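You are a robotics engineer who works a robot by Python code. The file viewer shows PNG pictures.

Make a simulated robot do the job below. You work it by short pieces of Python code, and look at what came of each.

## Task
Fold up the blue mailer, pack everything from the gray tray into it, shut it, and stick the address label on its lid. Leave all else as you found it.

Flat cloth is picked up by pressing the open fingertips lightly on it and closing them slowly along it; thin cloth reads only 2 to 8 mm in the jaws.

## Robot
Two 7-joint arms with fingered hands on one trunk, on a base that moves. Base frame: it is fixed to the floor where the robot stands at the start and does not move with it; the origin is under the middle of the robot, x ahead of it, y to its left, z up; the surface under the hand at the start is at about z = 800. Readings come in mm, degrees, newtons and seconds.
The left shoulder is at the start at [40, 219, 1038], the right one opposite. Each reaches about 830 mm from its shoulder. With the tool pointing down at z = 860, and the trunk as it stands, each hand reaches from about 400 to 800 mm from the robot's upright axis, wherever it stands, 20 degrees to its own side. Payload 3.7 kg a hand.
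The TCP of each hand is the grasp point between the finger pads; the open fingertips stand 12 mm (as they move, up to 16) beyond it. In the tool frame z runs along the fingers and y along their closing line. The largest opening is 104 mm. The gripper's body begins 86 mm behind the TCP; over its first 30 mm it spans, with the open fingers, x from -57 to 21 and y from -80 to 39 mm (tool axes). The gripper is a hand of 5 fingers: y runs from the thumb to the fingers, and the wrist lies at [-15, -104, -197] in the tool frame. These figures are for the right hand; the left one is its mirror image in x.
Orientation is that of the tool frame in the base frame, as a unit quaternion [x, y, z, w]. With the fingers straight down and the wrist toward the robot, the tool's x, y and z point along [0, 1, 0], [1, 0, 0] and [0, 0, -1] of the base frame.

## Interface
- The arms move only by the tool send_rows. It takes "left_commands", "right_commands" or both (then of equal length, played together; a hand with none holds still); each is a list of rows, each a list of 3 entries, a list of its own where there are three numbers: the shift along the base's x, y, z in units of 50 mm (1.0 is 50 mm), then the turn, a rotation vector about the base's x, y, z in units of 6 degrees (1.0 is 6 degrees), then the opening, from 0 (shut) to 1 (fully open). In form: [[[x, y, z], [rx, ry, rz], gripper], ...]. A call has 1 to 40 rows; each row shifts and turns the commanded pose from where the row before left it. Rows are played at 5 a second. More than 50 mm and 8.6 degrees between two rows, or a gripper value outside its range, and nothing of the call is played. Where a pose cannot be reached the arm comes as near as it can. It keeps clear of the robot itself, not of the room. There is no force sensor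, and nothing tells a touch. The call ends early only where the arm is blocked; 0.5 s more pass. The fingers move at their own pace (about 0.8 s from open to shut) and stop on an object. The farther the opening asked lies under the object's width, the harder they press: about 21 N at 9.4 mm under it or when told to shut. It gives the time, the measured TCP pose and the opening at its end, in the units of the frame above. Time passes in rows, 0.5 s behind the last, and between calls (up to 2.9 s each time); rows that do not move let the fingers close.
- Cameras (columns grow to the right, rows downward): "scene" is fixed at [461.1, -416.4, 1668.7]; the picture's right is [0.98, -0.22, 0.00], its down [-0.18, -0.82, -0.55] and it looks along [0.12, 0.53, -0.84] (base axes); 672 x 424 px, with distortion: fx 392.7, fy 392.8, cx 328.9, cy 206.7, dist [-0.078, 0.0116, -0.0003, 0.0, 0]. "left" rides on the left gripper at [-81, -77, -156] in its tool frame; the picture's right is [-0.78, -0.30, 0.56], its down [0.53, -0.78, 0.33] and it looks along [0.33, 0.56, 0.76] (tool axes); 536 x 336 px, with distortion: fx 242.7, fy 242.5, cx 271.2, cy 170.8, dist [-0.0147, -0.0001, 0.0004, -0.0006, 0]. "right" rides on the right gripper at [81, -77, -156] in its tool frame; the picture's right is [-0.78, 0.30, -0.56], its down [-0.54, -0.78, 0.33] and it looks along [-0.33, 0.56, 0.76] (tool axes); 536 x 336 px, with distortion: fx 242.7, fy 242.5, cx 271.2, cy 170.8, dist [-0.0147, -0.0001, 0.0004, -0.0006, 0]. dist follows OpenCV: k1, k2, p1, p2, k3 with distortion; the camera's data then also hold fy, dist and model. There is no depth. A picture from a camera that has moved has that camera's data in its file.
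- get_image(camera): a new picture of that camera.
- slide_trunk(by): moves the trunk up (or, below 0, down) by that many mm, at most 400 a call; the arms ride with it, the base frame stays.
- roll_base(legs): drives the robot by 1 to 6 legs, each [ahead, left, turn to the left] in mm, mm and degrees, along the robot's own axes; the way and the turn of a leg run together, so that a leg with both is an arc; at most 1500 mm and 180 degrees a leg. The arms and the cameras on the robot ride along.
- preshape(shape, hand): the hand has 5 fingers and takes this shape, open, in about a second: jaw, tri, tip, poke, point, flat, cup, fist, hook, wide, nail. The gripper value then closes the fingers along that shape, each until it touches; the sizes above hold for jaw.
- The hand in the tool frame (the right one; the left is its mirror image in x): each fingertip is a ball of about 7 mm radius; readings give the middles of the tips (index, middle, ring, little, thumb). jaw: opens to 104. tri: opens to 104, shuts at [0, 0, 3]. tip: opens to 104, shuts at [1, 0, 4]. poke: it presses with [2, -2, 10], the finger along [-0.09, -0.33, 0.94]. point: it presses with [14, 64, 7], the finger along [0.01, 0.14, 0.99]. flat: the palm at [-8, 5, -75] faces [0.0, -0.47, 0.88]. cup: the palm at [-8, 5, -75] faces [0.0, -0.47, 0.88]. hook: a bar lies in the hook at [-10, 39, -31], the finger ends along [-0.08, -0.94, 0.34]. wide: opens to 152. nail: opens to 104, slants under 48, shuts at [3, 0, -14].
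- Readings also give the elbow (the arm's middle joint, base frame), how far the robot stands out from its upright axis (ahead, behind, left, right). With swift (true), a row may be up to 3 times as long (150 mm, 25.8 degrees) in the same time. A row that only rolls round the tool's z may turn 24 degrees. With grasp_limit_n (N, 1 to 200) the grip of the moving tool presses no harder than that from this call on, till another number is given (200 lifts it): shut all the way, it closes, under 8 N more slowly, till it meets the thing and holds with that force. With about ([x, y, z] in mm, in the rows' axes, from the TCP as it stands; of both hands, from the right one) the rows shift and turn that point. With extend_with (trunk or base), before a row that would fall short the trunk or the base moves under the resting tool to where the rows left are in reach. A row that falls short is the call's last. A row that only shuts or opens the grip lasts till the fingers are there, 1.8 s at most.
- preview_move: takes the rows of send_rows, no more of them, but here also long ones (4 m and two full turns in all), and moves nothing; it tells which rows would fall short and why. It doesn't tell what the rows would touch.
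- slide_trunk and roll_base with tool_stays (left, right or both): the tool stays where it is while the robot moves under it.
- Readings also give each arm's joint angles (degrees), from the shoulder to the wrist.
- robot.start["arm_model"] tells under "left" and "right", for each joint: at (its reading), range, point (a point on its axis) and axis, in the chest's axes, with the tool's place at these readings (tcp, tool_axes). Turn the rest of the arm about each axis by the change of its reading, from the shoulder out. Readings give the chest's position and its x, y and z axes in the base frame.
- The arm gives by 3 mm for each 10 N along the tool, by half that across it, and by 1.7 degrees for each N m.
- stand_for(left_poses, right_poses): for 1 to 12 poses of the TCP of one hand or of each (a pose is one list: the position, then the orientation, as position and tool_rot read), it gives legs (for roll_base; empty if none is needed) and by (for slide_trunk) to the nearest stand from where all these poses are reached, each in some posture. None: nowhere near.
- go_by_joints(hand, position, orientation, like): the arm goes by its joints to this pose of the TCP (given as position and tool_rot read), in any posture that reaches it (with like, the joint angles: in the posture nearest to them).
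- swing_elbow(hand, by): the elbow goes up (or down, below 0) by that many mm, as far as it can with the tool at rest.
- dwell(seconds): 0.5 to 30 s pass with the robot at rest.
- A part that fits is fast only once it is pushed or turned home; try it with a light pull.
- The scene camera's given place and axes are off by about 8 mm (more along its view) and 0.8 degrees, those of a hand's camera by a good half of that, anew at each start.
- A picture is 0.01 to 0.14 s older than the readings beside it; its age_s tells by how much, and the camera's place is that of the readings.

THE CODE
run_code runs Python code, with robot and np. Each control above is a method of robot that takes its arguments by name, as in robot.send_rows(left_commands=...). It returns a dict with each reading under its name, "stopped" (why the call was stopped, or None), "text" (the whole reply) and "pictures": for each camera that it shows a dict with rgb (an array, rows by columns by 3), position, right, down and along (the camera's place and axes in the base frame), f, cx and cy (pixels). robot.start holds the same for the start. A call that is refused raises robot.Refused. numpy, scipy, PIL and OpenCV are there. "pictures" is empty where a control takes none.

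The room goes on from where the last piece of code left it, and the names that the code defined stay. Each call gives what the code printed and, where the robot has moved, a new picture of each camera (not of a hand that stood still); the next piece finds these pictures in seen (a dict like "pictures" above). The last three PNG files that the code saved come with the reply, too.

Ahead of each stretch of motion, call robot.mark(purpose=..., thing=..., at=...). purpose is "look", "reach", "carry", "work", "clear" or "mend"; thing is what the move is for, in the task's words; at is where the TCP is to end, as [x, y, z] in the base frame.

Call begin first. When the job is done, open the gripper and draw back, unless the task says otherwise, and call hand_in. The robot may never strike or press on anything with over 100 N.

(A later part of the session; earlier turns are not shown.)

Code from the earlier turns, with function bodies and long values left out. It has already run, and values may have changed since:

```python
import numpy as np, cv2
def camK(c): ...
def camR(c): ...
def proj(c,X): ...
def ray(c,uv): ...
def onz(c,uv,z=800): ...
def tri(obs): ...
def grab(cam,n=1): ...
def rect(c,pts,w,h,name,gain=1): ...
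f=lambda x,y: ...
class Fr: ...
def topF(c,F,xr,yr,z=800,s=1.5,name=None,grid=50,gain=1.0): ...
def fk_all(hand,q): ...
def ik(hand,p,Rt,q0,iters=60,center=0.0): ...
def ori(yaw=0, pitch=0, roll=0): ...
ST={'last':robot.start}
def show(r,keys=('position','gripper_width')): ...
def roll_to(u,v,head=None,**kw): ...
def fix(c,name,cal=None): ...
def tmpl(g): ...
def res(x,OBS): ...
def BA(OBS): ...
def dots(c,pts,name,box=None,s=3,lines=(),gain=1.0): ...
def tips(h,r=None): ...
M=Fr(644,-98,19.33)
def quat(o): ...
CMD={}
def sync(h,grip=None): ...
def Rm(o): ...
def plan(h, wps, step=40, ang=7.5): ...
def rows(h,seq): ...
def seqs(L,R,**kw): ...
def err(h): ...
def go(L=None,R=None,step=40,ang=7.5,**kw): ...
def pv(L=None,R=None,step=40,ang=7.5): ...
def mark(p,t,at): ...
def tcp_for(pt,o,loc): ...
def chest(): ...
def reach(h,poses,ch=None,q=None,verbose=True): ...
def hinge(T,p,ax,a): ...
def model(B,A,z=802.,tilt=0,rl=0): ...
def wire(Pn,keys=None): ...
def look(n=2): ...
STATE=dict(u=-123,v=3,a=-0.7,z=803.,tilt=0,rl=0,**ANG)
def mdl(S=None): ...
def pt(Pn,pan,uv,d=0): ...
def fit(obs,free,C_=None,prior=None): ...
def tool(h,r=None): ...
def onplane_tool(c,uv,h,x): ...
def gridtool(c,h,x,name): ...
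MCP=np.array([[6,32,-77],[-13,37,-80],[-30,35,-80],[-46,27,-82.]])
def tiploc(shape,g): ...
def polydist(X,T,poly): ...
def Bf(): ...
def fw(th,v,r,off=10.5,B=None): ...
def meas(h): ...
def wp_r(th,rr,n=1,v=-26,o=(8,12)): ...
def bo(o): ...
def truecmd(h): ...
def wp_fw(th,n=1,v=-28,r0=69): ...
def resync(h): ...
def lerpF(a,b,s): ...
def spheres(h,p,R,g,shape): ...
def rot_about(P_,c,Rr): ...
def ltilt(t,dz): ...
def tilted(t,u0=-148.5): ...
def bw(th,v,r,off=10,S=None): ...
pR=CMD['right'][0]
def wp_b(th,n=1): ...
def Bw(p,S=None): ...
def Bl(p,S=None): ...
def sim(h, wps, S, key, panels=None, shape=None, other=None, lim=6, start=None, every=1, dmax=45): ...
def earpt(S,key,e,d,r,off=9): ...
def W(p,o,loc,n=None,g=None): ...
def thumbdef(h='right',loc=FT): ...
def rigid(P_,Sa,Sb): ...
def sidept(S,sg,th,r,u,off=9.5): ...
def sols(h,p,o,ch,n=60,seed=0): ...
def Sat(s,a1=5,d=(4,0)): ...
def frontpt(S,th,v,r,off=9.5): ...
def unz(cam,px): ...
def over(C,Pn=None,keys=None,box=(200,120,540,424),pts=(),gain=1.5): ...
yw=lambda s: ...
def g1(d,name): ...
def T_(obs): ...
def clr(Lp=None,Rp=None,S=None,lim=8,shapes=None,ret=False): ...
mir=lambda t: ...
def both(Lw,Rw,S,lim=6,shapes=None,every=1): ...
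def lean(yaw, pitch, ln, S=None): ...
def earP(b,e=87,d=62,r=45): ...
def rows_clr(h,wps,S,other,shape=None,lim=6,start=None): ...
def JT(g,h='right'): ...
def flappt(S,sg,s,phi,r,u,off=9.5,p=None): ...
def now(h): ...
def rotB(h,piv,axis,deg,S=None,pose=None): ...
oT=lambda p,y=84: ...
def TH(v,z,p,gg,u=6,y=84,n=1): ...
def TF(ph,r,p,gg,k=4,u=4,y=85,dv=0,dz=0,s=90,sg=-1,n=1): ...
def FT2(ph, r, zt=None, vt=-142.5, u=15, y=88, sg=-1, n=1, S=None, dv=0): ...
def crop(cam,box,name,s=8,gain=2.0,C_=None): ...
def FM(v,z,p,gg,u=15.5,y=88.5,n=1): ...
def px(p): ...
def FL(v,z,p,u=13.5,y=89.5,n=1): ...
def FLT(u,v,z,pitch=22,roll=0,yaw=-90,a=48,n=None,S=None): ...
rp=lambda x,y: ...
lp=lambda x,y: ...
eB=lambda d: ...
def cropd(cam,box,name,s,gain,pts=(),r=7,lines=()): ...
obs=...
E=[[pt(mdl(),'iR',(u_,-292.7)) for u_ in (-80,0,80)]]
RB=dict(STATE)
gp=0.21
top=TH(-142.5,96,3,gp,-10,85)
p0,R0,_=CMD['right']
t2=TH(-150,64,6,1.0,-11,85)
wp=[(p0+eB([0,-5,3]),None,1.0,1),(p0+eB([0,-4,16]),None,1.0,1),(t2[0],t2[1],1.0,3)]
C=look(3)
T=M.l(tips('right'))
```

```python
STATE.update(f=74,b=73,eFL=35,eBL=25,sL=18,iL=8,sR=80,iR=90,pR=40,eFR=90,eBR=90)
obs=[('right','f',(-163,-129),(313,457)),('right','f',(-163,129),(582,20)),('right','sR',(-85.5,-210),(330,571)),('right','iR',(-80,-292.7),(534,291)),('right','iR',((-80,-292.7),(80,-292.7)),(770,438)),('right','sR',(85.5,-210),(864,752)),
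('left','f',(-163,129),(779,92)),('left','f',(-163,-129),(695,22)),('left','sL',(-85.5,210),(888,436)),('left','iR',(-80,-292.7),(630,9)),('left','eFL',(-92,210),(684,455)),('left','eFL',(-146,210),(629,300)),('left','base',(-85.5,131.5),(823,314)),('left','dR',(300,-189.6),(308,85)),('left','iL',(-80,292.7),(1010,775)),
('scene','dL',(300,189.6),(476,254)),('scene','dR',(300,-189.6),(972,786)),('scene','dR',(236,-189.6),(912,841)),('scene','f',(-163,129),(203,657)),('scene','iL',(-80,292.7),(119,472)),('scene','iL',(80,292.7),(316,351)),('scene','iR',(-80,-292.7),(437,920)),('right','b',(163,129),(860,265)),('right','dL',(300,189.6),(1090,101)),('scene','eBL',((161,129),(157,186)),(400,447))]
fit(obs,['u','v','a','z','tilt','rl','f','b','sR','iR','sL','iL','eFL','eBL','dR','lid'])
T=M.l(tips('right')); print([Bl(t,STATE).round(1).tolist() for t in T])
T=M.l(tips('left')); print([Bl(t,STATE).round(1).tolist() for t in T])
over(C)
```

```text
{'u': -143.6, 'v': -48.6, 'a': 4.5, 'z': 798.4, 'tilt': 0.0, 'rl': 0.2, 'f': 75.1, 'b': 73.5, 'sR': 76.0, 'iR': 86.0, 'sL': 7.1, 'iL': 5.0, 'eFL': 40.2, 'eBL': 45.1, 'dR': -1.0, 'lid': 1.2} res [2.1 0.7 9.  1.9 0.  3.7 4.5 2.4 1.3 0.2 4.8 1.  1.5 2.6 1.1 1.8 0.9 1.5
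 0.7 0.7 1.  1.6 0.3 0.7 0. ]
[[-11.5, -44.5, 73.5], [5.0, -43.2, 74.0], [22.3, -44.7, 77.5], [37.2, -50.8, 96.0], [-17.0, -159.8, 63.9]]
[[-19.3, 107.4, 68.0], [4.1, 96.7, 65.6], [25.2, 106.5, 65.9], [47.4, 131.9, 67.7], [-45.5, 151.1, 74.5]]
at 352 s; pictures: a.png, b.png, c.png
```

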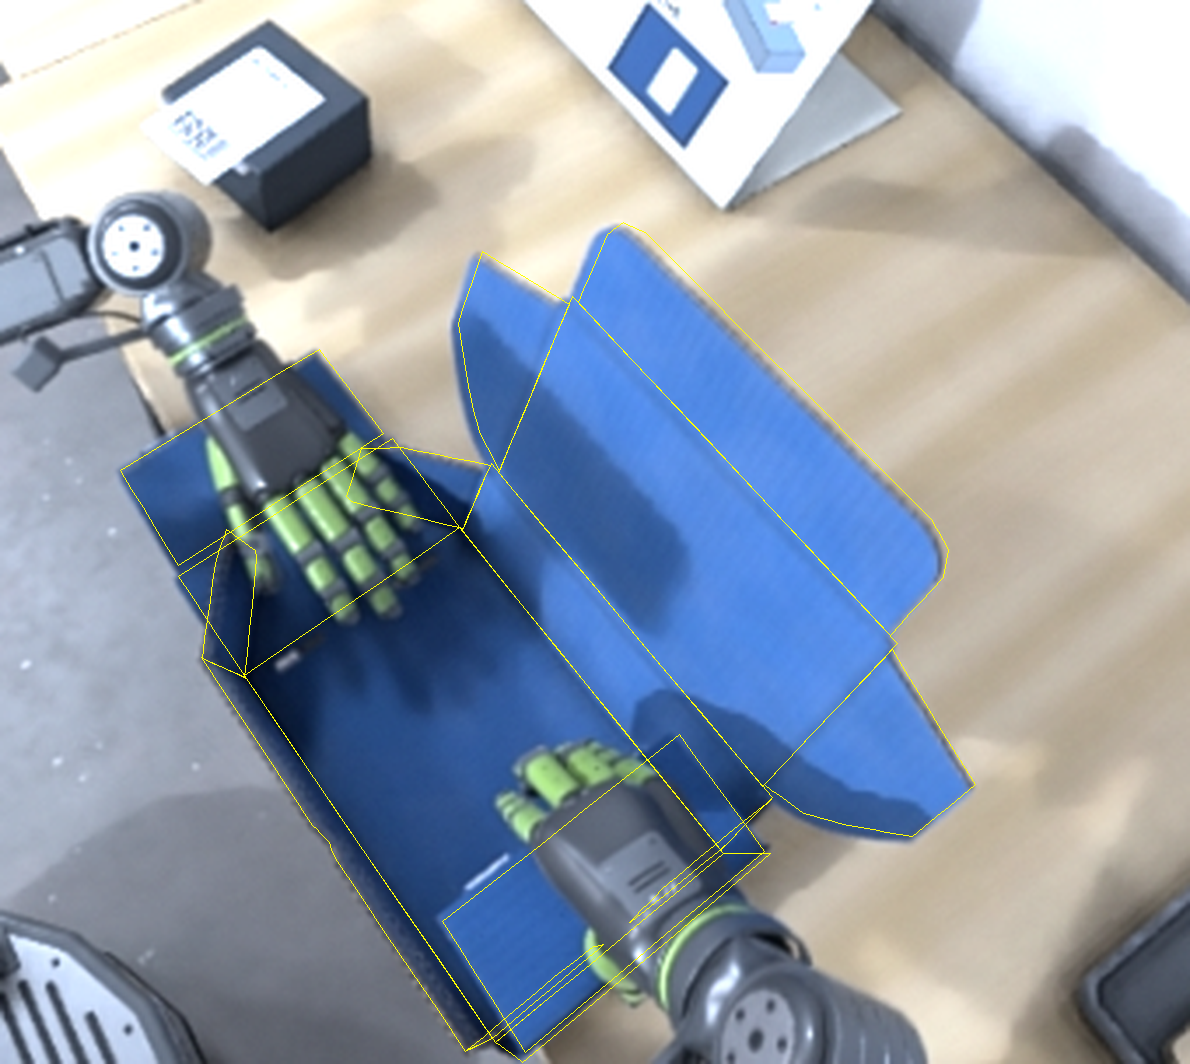

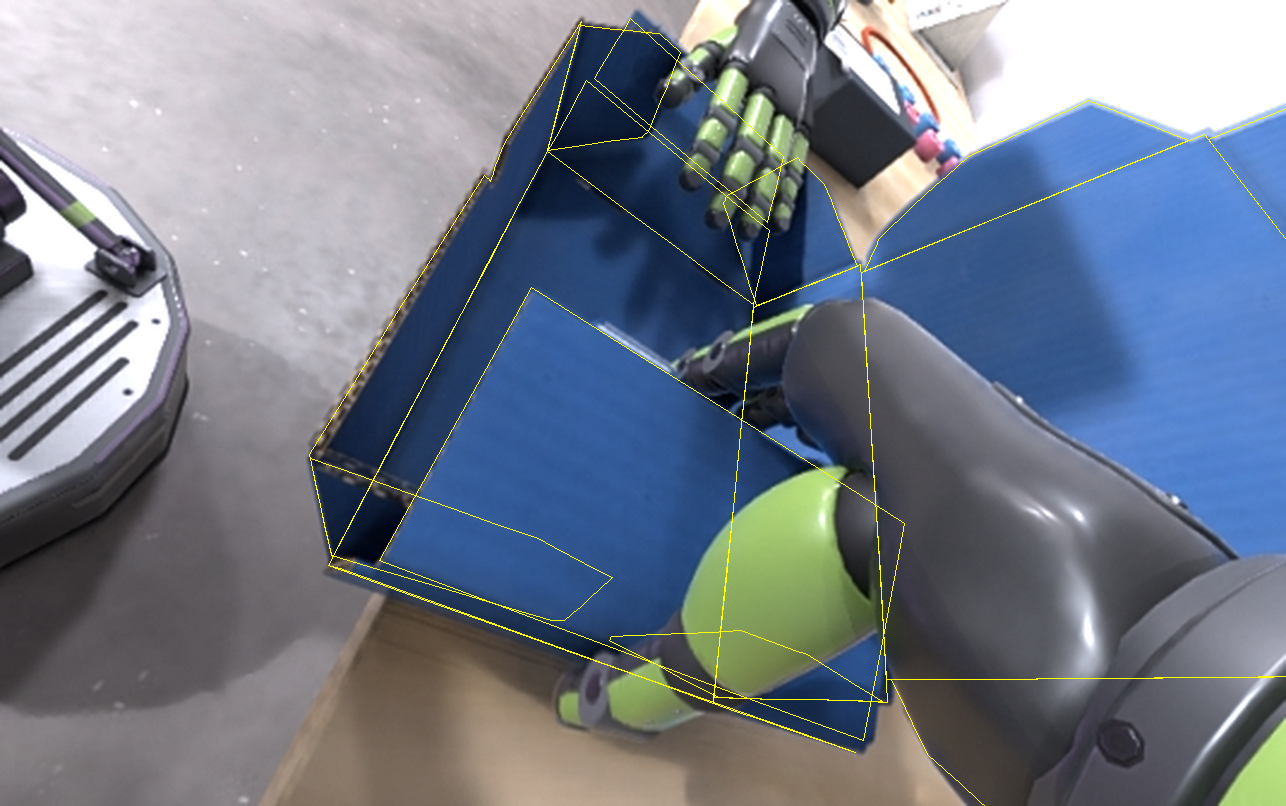

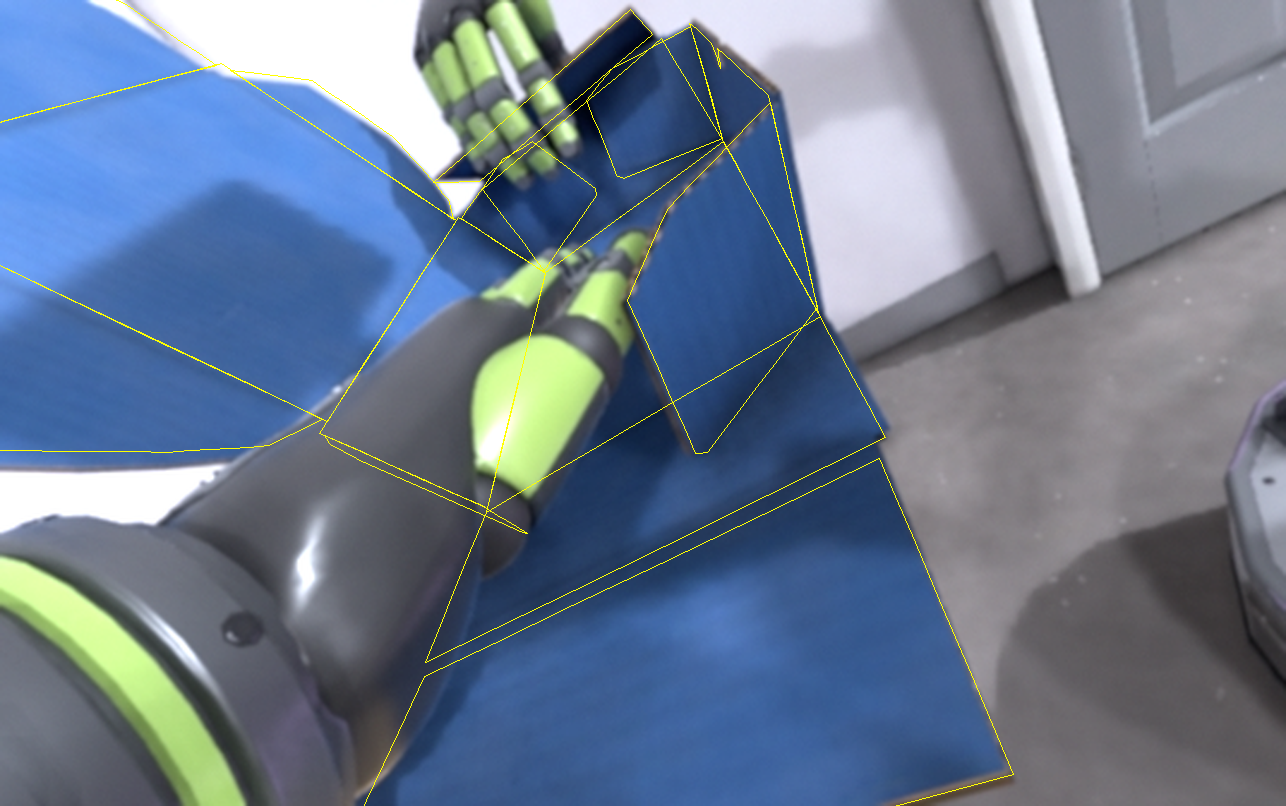

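```python
STATE.update(z=801,tilt=0,rl=0)
IDT=np.array([-11.6,82.2,-26.2]); LIT=np.array([53.3,61,-39.9]); IDM=np.array([-9,56.1,-46.1])
# straight fingers for the flat shape in my model
_sph=spheres
def spheres(h,p,R,g,shape):
    if shape!='flat': return _sph(h,p,R,g,shape)
    t=tiploc(shape,g);S=[];N=[]
    def seg(a,b,ra,rb,n):
        k=max(2,int(np.linalg.norm(np.array(b,float)-a)/5)+1)
        for s in np.linspace(0,1,k): S.append([*(np.array(a)*(1-s)+np.array(b)*s),ra*(1-s)+rb*s]);N.append(n)
    for i,n in enumerate(('index','middle','ring','little')): seg(MCP[i],t[i],9.5,7.2,n)
    tm=np.array([33,4,-66.]);seg([12,-30,-88],tm,18,13,'thenar');seg(tm,t[4],10.5,7.8,'thumb')
    for x in (5,-15,-38): seg([x,24,-82],[x*0.6-6,-45,-122],16,20,'palm')
    seg([-15,-65,-143],[-15,-104,-197],40,46,'wrist');seg([81,-77,-156],[81,-77,-157],24,24,'cam');seg([25,-80,-160],[81,-77,-156],9,9,'cam')
    S=np.array(S)
    if h=='left': S[:,0]*=-1
    S[:,:3]=S[:,:3]@Rm(R).T+p; return S,np.array(N)
def etop(key,wall,e,d,S=None):
    S=S or STATE; r=np.interp(d,[0,57,81],[77.5,71.5,60.5])
    return earpt(dict(S,**{'f' if key[1]=='F' else 'b':wall}),key,e,d,r,0)
def LF(P,loc,dz=0,pitch=30,roll=0,yaw=-90,n=None):
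    return W(P+[0,0,dz],ori(STATE['a']+yaw,pitch,roll),loc,n,1.0)
pL=CMD['left'][0]
L0=[(pL+eB([0,0,26]),None,1.0,2),LF(etop('eFL',75,40,54),IDT,12,30,3,n=3),LF(etop('eFL',75,40,54),IDT,-2.5,30,3,n=2),LF(etop('eFL',75,60,54),IDT,-2.5,30,3,n=2),LF(etop('eFL',75,80,54),IDT,-2.5,30,3,n=2),LF(etop('eFL',75,80,54),IDT,10,30,3,n=1)]
rows_clr('left',L0[:3],STATE,None)
for w,e in zip(L0[3:],(60,80,66)): clr(w[:3],None,dict(STATE,eFL=e),6)
reach('left',[w[:2] for w in L0])
pR=CMD['right'][0]
def RL_(u,v,z,pitch=20,yaw=85,g=0.25,n=None): return W(Bw([u,v,z],STATE),(STATE['a']+yaw,pitch),JT(g)[3],n,g)
R0=[(pR+eB([0,-6,8]),None,1.0,1),(pR+eB([0,-6,55]),None,1.0,2),RL_(-110,60,135,15,80,0.25,5),RL_(-122,114,64,20,75,0.25,3)]
rows_clr('right',R0,STATE,L0[-1][:3])
reach('right',[w[:2] for w in R0]+[RL_(-92,114,64,20,75)[:2]])
```

```text
0 l:eFL thenar5,thumb-1
1 
2 
3 
4 
5 l:eFL index5
6 l:eFL index-2
LR 163 middle/index | l:eFL index-2
LR 144 middle/index | l:eFL index-2,middle5
LR 145 middle/middle
Traceback (most recent call last):
  File "code199", line 27, in <module>
    reach('left',[w[:2] for w in L0])
    ~~~~~^^^^^^^^^^^^^^^^^^^^^^^^^^^^
  File "code17", line 9, in reach
    x0,R0_,_,_=fk_all(h,q); pt=C.T@(np.array(p,float)-c0); Rt=C.T@Rm(o)
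                                                              ~~~^~~~~~
ValueError: matmul: Input operand 1 does not have enough dimensions (has 0, gufunc core with signature (n?,k),(k,m?)->(n?,m?) requires 1)
at 352 s; pictures: none, as the robot has not moved
```

```python
reach('left',[w[:2] for w in L0[1:]])
pR=CMD['right'][0]
def RL_(u,v,z,pitch=20,yaw=85,g=0.25,n=None): return W(Bw([u,v,z],STATE),(STATE['a']+yaw,pitch),JT(g)[3],n,g)
R0=[(pR+eB([0,-6,8]),None,1.0,1),(pR+eB([0,-6,55]),None,1.0,2),RL_(-110,60,135,15,80,0.25,5),RL_(-122,114,64,20,75,0.25,3)]
rows_clr('right',R0,STATE,L0[-1][:3])
reach('right',[w[:2] for w in R0[2:]]+[RL_(-92,114,64,20,75)[:2]])
```

```text
left [-217, 175, 828]  [36, 44, -21, 90, 112, -79, -66] ok 0 0 elb [-497, 427, 861] wr [-223, 364, 947]
left [-217, 175, 814]  [34, 43, -21, 89, 111, -79, -68] ok 0 0 elb [-500, 422, 854] wr [-223, 364, 933]
left [-204, 161, 817]  [37, 41, -22, 87, 109, -79, -67] ok 0 0 elb [-485, 411, 853] wr [-210, 351, 936]
left [-197, 144, 819]  [39, 38, -24, 86, 108, -78, -66] ok 0 0 elb [-475, 401, 852] wr [-203, 333, 938]
left [-197, 144, 831]  [40, 39, -23, 87, 108, -79, -64] ok 0 0 elb [-472, 403, 857] wr [-203, 333, 950]
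0 r:iR index6
1 
2 
3 
4 r:iR thumb2
5 
6 
7 
8 
9 
10 r:f little5
right [-302, -11, 919] (84.51871139535112, 15) [73, 39, -61, 116, 97, -61, -13] ok 0 0 elb [-404, -416, 973] wr [-301, -164, 1082]
right [-319, 48, 846] (79.51871139535112, 20) [62, 34, -67, 120, 74, -50, -1] ok 0 0 elb [-407, -391, 917] wr [-334, -118, 996]
right [-289, 50, 846] (79.51871139535112, 20) [62, 32, -65, 114, 78, -51, -7] ok 0 0 elb [-402, -380, 915] wr [-304, -116, 996]
at 352 s; pictures: none, as the robot has not moved
```

```python
R0=[(pR+eB([0,-6,8]),None,1.0,1),(pR+eB([0,-6,68]),None,1.0,2),RL_(-115,50,150,15,80,0.25,5),RL_(-132,112,66,20,75,0.25,4)]
rows_clr('right',R0,STATE,L0[2][:3])
mark('work','blue mailer: fold the left front ear in',L0[4][0])
go(L0[:5],R0)
print(ST['last']['left_fingertips'])
C=look(3)
over(C,mdl(dict(STATE,eFL=80)))
```

```text
0 r:iR index6
1 
2 
3 
4 
5 
6 
7 
8 
9 
10 
11 
t 356.5 stopped None base [-3.9, -332.2, 18.8] chest [-2.6, -330.9, 1036.9]
  left M [-195.5  143.5  817.1] w 95.9 flat q [39, 39, -25, 86, 108, -78, -66]
  right M [-325.7   43.7  845.9] w 25.4 jaw q [67, 37, -73, 123, 74, -45, 2]
  err left [ 1.2 -0.8 -1.4] [-0.2  0.1 -0.3] tips [[-205.8, 71.8, 886.2], [-182.3, 62.3, 887.2], [-237.3, 114.9, 884.5]]
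  err right [ 2.7 -1.2 -2.2] [-0.   0.   0.2] tips [[-328.0, 64.5, 848.9], [-310.9, 61.4, 849.6], [-329.3, 25.1, 835.8]]
[[-12.1, 96.2, -24.7], [10.6, 105.9, -18.9], [31.8, 98.0, -24.1], [54.9, 76.1, -35.6], [-40.4, 56.9, -47.3]]
at 356 s; pictures: scene, right, left, a.png, b.png, c.png
```

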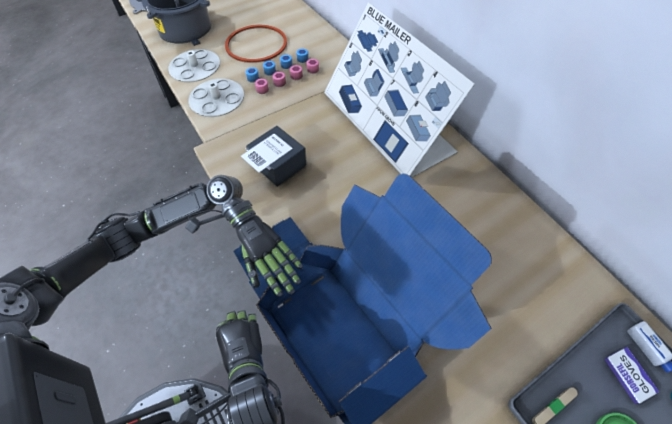

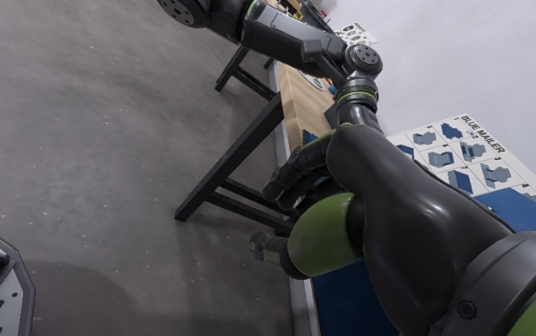

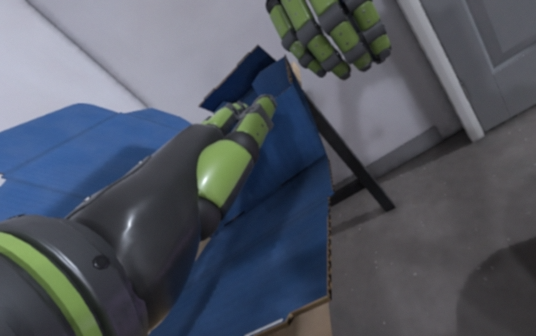

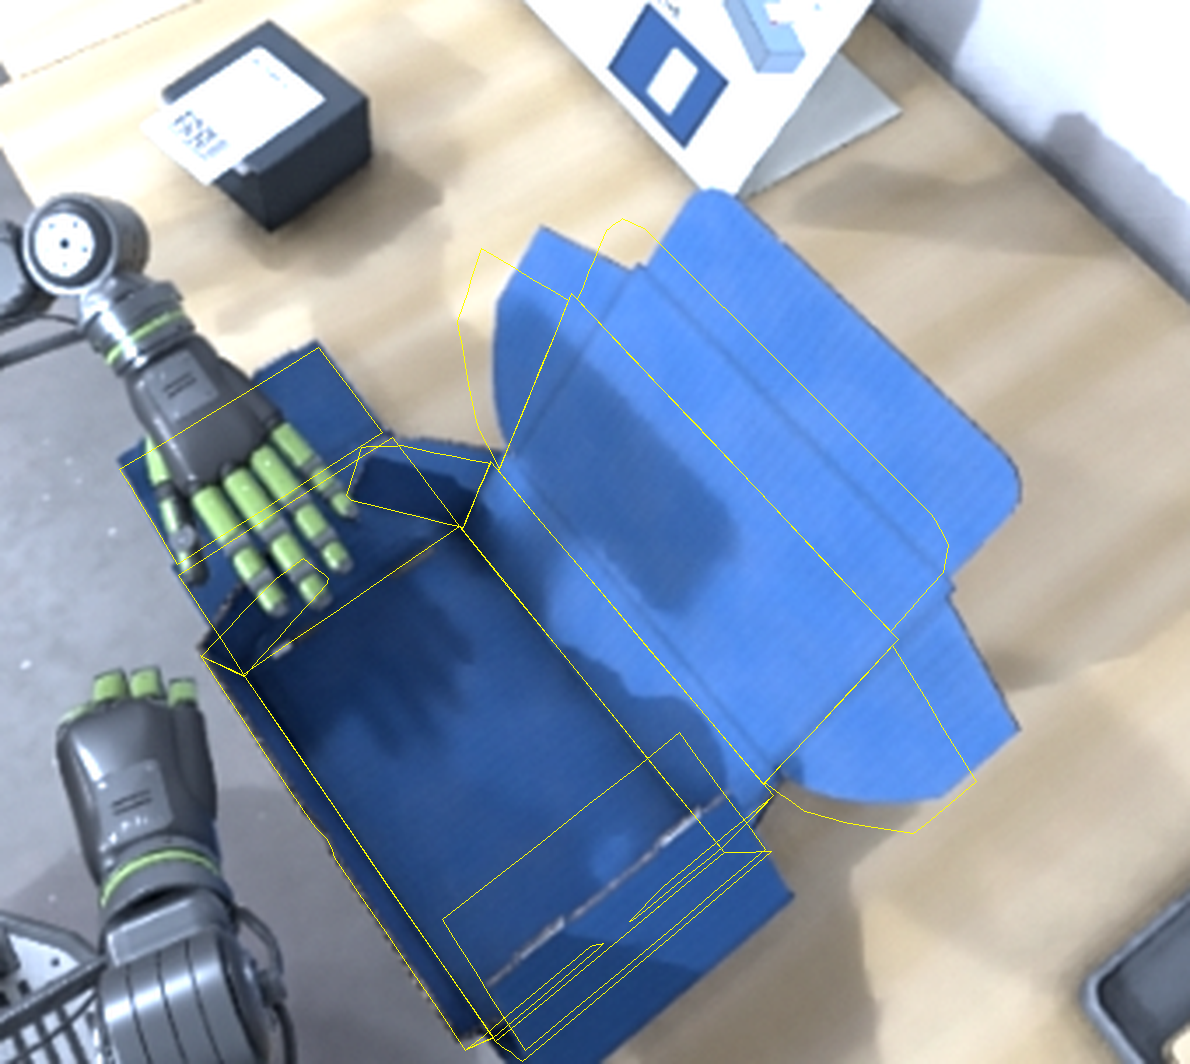

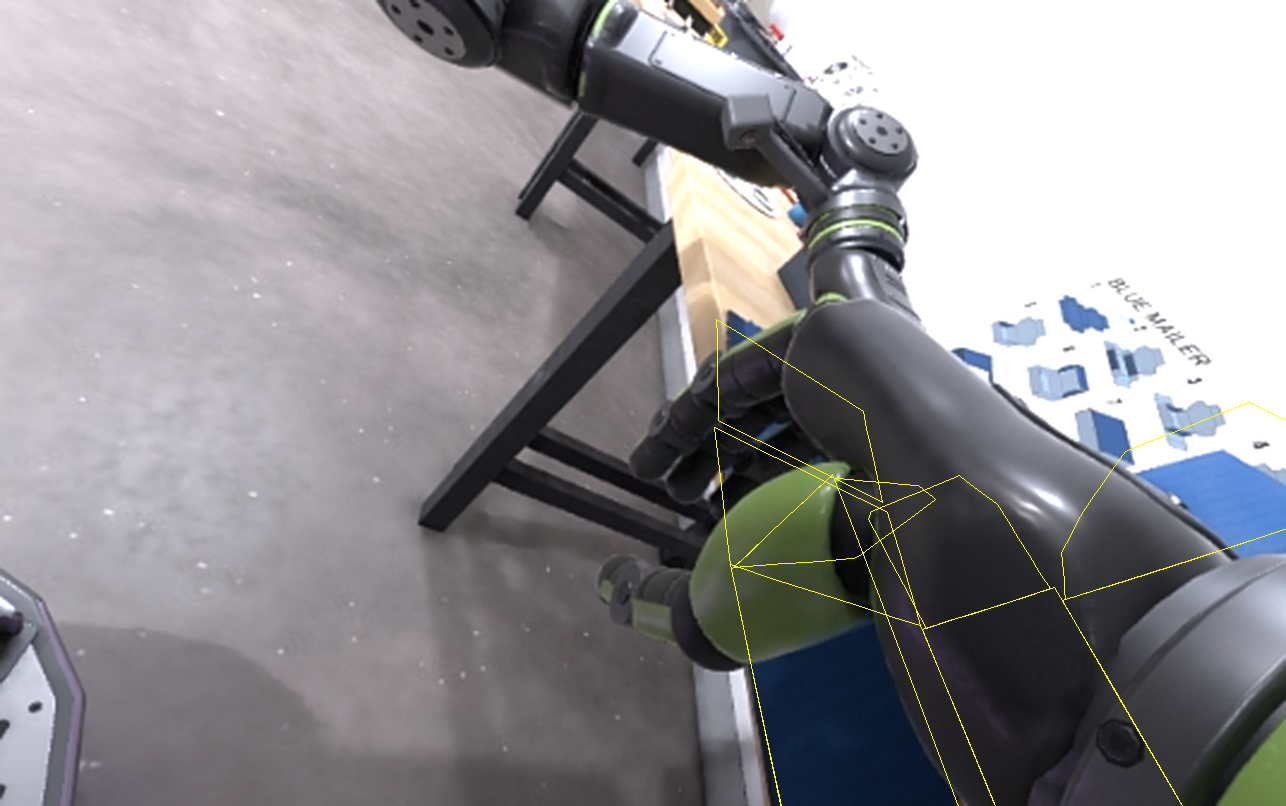

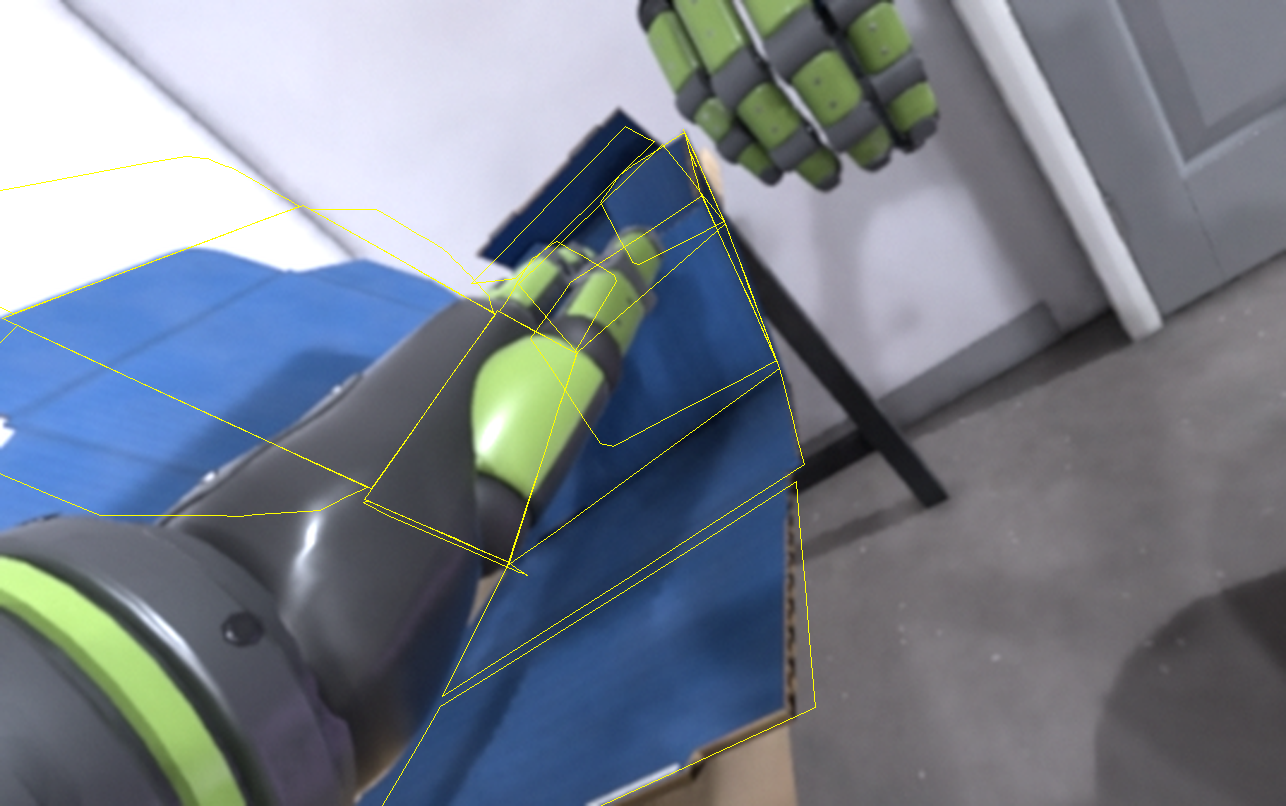

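```python
STATE.update(b=60,sR=58,iR=86,eFL=70,eBL=50)
obs=[('left','f',(-163,129),(686,133)),('left','sL',(-85.5,210),(803,462)),('left','iR',(-80,-292.7),(619,110)),('left','iR',(80,-292.7),(479,255)),('left','base',(-85.5,131.5),(779,366)),('left','iL',(-80,292.7),(790,713)),('left','dR',(300,-189.6),(372,261)),('left','eFL',((-88,129),(-88,206)),(660,432)),
('scene','dL',(300,189.6),(542,227)),('scene','dL',(236,189.6),(496,303)),('scene','dR',(300,-189.6),(1021,729)),('scene','dR',(236,-189.6),(942,797)),('scene','f',(-163,129),(199,652)),('scene','f',(-163,-129),(461,1046)),('scene','iL',(-80,292.7),(118,460)),('scene','iL',(80,292.7),(316,340)),('scene','iR',(-80,-292.7),(488,985)),('scene','iR',(80,-292.7),(724,796)),('scene','sR',(85.5,-210),(795,897)),('scene','b',(163,129),(502,452)),('scene','eBL',((161,129),(157,186)),(420,438)),('scene','eBL',(92,210),(345,492)),('scene','eFL',((-161,129),(-157,186)),(236,598)),('scene','lid',(330,121),(640,264)),('scene','lid',(330,-121),(957,585))]
fit(obs,['u','v','a','z','f','b','sR','iR','sL','iL','eFL','eBL','dR','lid'])
over(C)
crop('scene',(290,320,440,424),'b.png',8,1.5)
```

```text
{'u': -145.9, 'v': -45.2, 'a': 4.0, 'z': 804.4, 'f': 77.2, 'b': 65.0, 'sR': 51.6, 'iR': 92.9, 'sL': 7.5, 'iL': 6.4, 'eFL': 72.4, 'eBL': 51.9, 'dR': -4.4, 'lid': -7.2} res [22.6  1.9  1.9  0.5  0.5  1.1  3.4  0.   0.7  0.6  1.1  0.6  2.   1.4
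  0.7  0.2  1.3  1.8  1.1  0.6  0.1  0.   0.   0.5  1.1]
at 356 s; pictures: a.png, c.png, b.png
```

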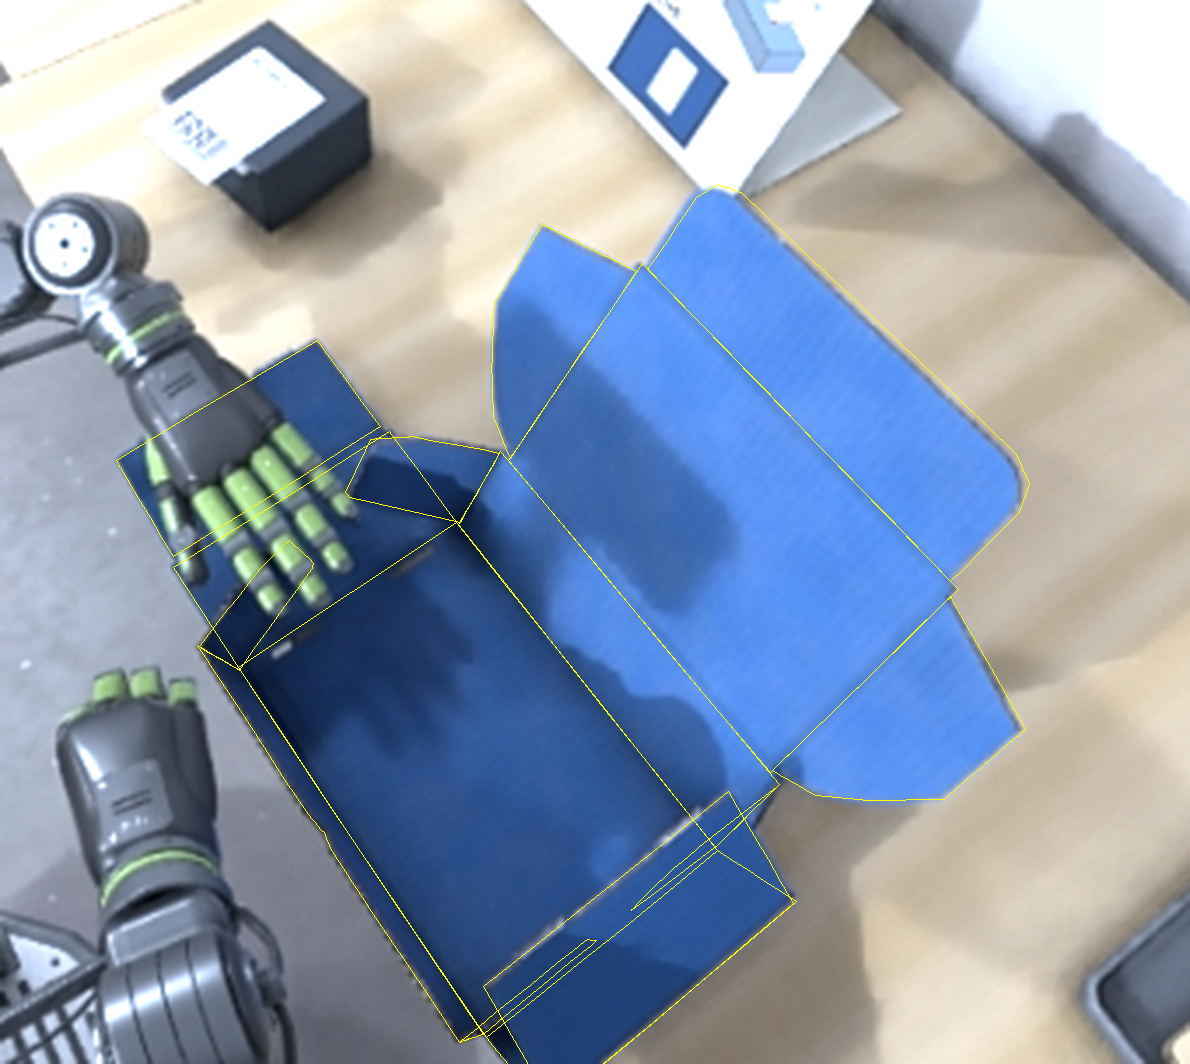

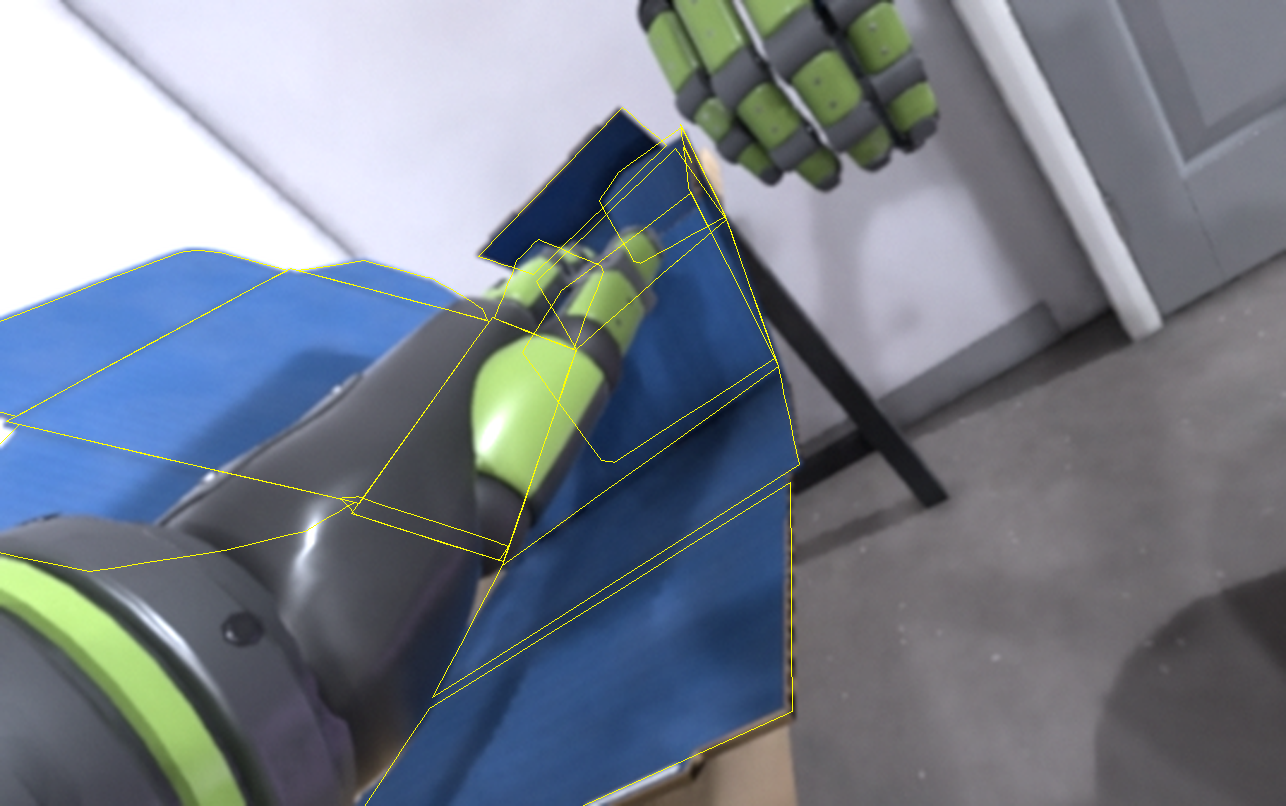

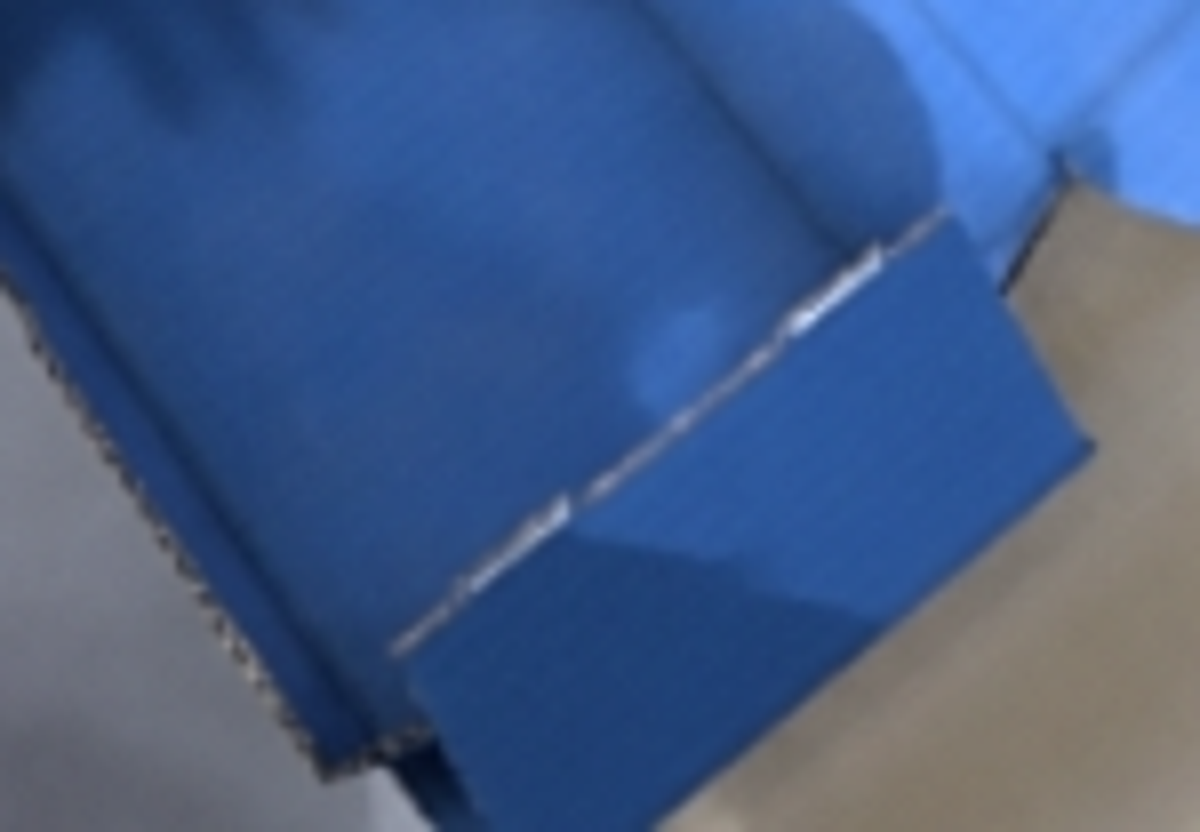

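```python
STATE.update(z=800)
fit(obs[1:],['u','v','a','f','b','sR','iR','sL','iL','eFL','eBL','dR','lid'])
STATE.update(z=801)
b0,e0=STATE['b'],STATE['eBL']
pL=CMD['left'][0]
L1=[(pL+eB([3,0,12]),None,1.0,1),LF(etop('eBL',b0,e0,59),LIT,11,30,-10,n=3),LF(etop('eBL',b0,e0,59),LIT,-3.5,30,-10,n=2)]
for s in (0.25,0.5,0.75,1): L1.append(LF(etop('eBL',b0+(88-b0)*s,e0+(76-e0)*s,59),LIT,-3.5,30,-10,n=1))
rows_clr('left',L1[:3],dict(STATE,eFL=67),None)
for s,w in zip((0.25,0.5,0.75,1),L1[3:]): clr(w[:3],None,dict(STATE,b=b0+(88-b0)*s,eBL=e0+(76-e0)*s,eFL=67,lid=0),6)
reach('left',[w[:2] for w in L1[1:]])
```

```text
{'u': -144.5, 'v': -44.7, 'a': 4.2, 'f': 74.5, 'b': 63.8, 'sR': 52.4, 'iR': 89.0, 'sL': 10.6, 'iL': 3.0, 'eFL': 75.5, 'eBL': 51.8, 'dR': -1.4, 'lid': -5.7} res [2.7 0.9 1.2 3.8 0.9 2.6 0.5 0.1 0.4 0.2 0.7 1.2 1.4 0.4 0.4 0.3 2.6 0.1
 0.2 0.1 0.6 1.  0.6 0.9]
0 
1 
2 
3 
4 l:eBL little3
5 l:eBL little-4 | l:DISP 27 wrist
LR 99 thumb/littleP | l:eBL little-4
LR 86 thumb/littleP | l:eBL little-4
LR 75 thumb/littleP | l:eFL thumb5 | l:eBL little-4
LR 64 thumb/littleP | l:eFL thumb-1 | l:eBL little-4
left [-148, 154, 841]  [55, 32, -29, 62, 110, -89, -62] ok 0 0 elb [-412, 369, 892] wr [-126, 345, 955]
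left [-148, 154, 826]  [53, 31, -29, 61, 109, -89, -64] ok 0 0 elb [-414, 366, 886] wr [-126, 345, 941]
left [-159, 148, 826]  [51, 32, -28, 66, 109, -88, -62] ok 0 0 elb [-423, 371, 878] wr [-138, 339, 940]
left [-171, 142, 824]  [49, 33, -28, 70, 109, -86, -60] ok 0 0 elb [-432, 376, 871] wr [-149, 333, 938]
left [-181, 135, 820]  [46, 34, -28, 74, 109, -84, -59] ok 0 0 elb [-440, 380, 865] wr [-160, 326, 934]
left [-190, 129, 815]  [44, 34, -28, 77, 109, -83, -58] ok 0 0 elb [-447, 382, 859] wr [-169, 320, 929]
at 356 s; pictures: none, as the robot has not moved
```

```python
L1[-2]=LF(etop('eBL',b0+(88-b0)*.75,e0+(76-e0)*.75,59),LIT,-3.5,30,-11,n=1)
L1[-1]=LF(etop('eBL',88,76,59),LIT,-3.5,30,-12,n=1)
R1=[(None,None,None,6),RL_(-116,113,64,20,75,0.25,2),RL_(-95,113,64,20,75,0.25,3)]
clr(L1[-1][:3],R1[-1][:3],dict(STATE,b=88,f=87,eBL=76,eFL=67,lid=0),6)
mark('work','blue mailer: bring both end walls upright',L1[-1][0])
go(L1,R1)
print(ST['last']['left_fingertips'],ST['last']['right_fingertips'])
C=look(3)
STATE.update(b=88,f=87,eBL=76,eFL=67,lid=0)
over(C)
```

```text
LR 31 thumb/littleP | l:eBL little-5 | r:f ring5,little-6
t 359.9 stopped None base [-3.8, -332.2, 18.8] chest [-2.5, -330.7, 1037.0]
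  left M [-191.9  127.1  816. ] w 95.9 flat q [45, 35, -30, 77, 111, -82, -56]
  right M [-291.2   55.1  847.1] w 25.2 jaw q [68, 33, -72, 115, 78, -45, -4]
  err left [ 0.2 -1.3 -1.5] [-0.1 -0.3  0.1] tips [[-184.4, 56.6, 886.6], [-161.5, 47.0, 881.8], [-215.4, 99.8, 892.2]]
  err right [0.8 1.5 1. ] [-0.1 -0.1  0.2] tips [[-293.4, 75.9, 850.1], [-276.3, 72.7, 850.8], [-294.8, 36.5, 837.0]]
[[-12.1, 96.2, -24.7], [10.6, 105.9, -18.9], [31.8, 98.0, -24.1], [57.7, 80.4, -43.1], [-40.4, 56.9, -47.3]] [[6.0, 19.9, 4.0], [-11.4, 20.1, 3.4], [-28.7, 21.4, -0.5], [-41.5, 22.5, -11.8], [0.2, -21.2, 3.0]]
at 360 s; pictures: scene, right, left, a.png, b.png, c.png
```

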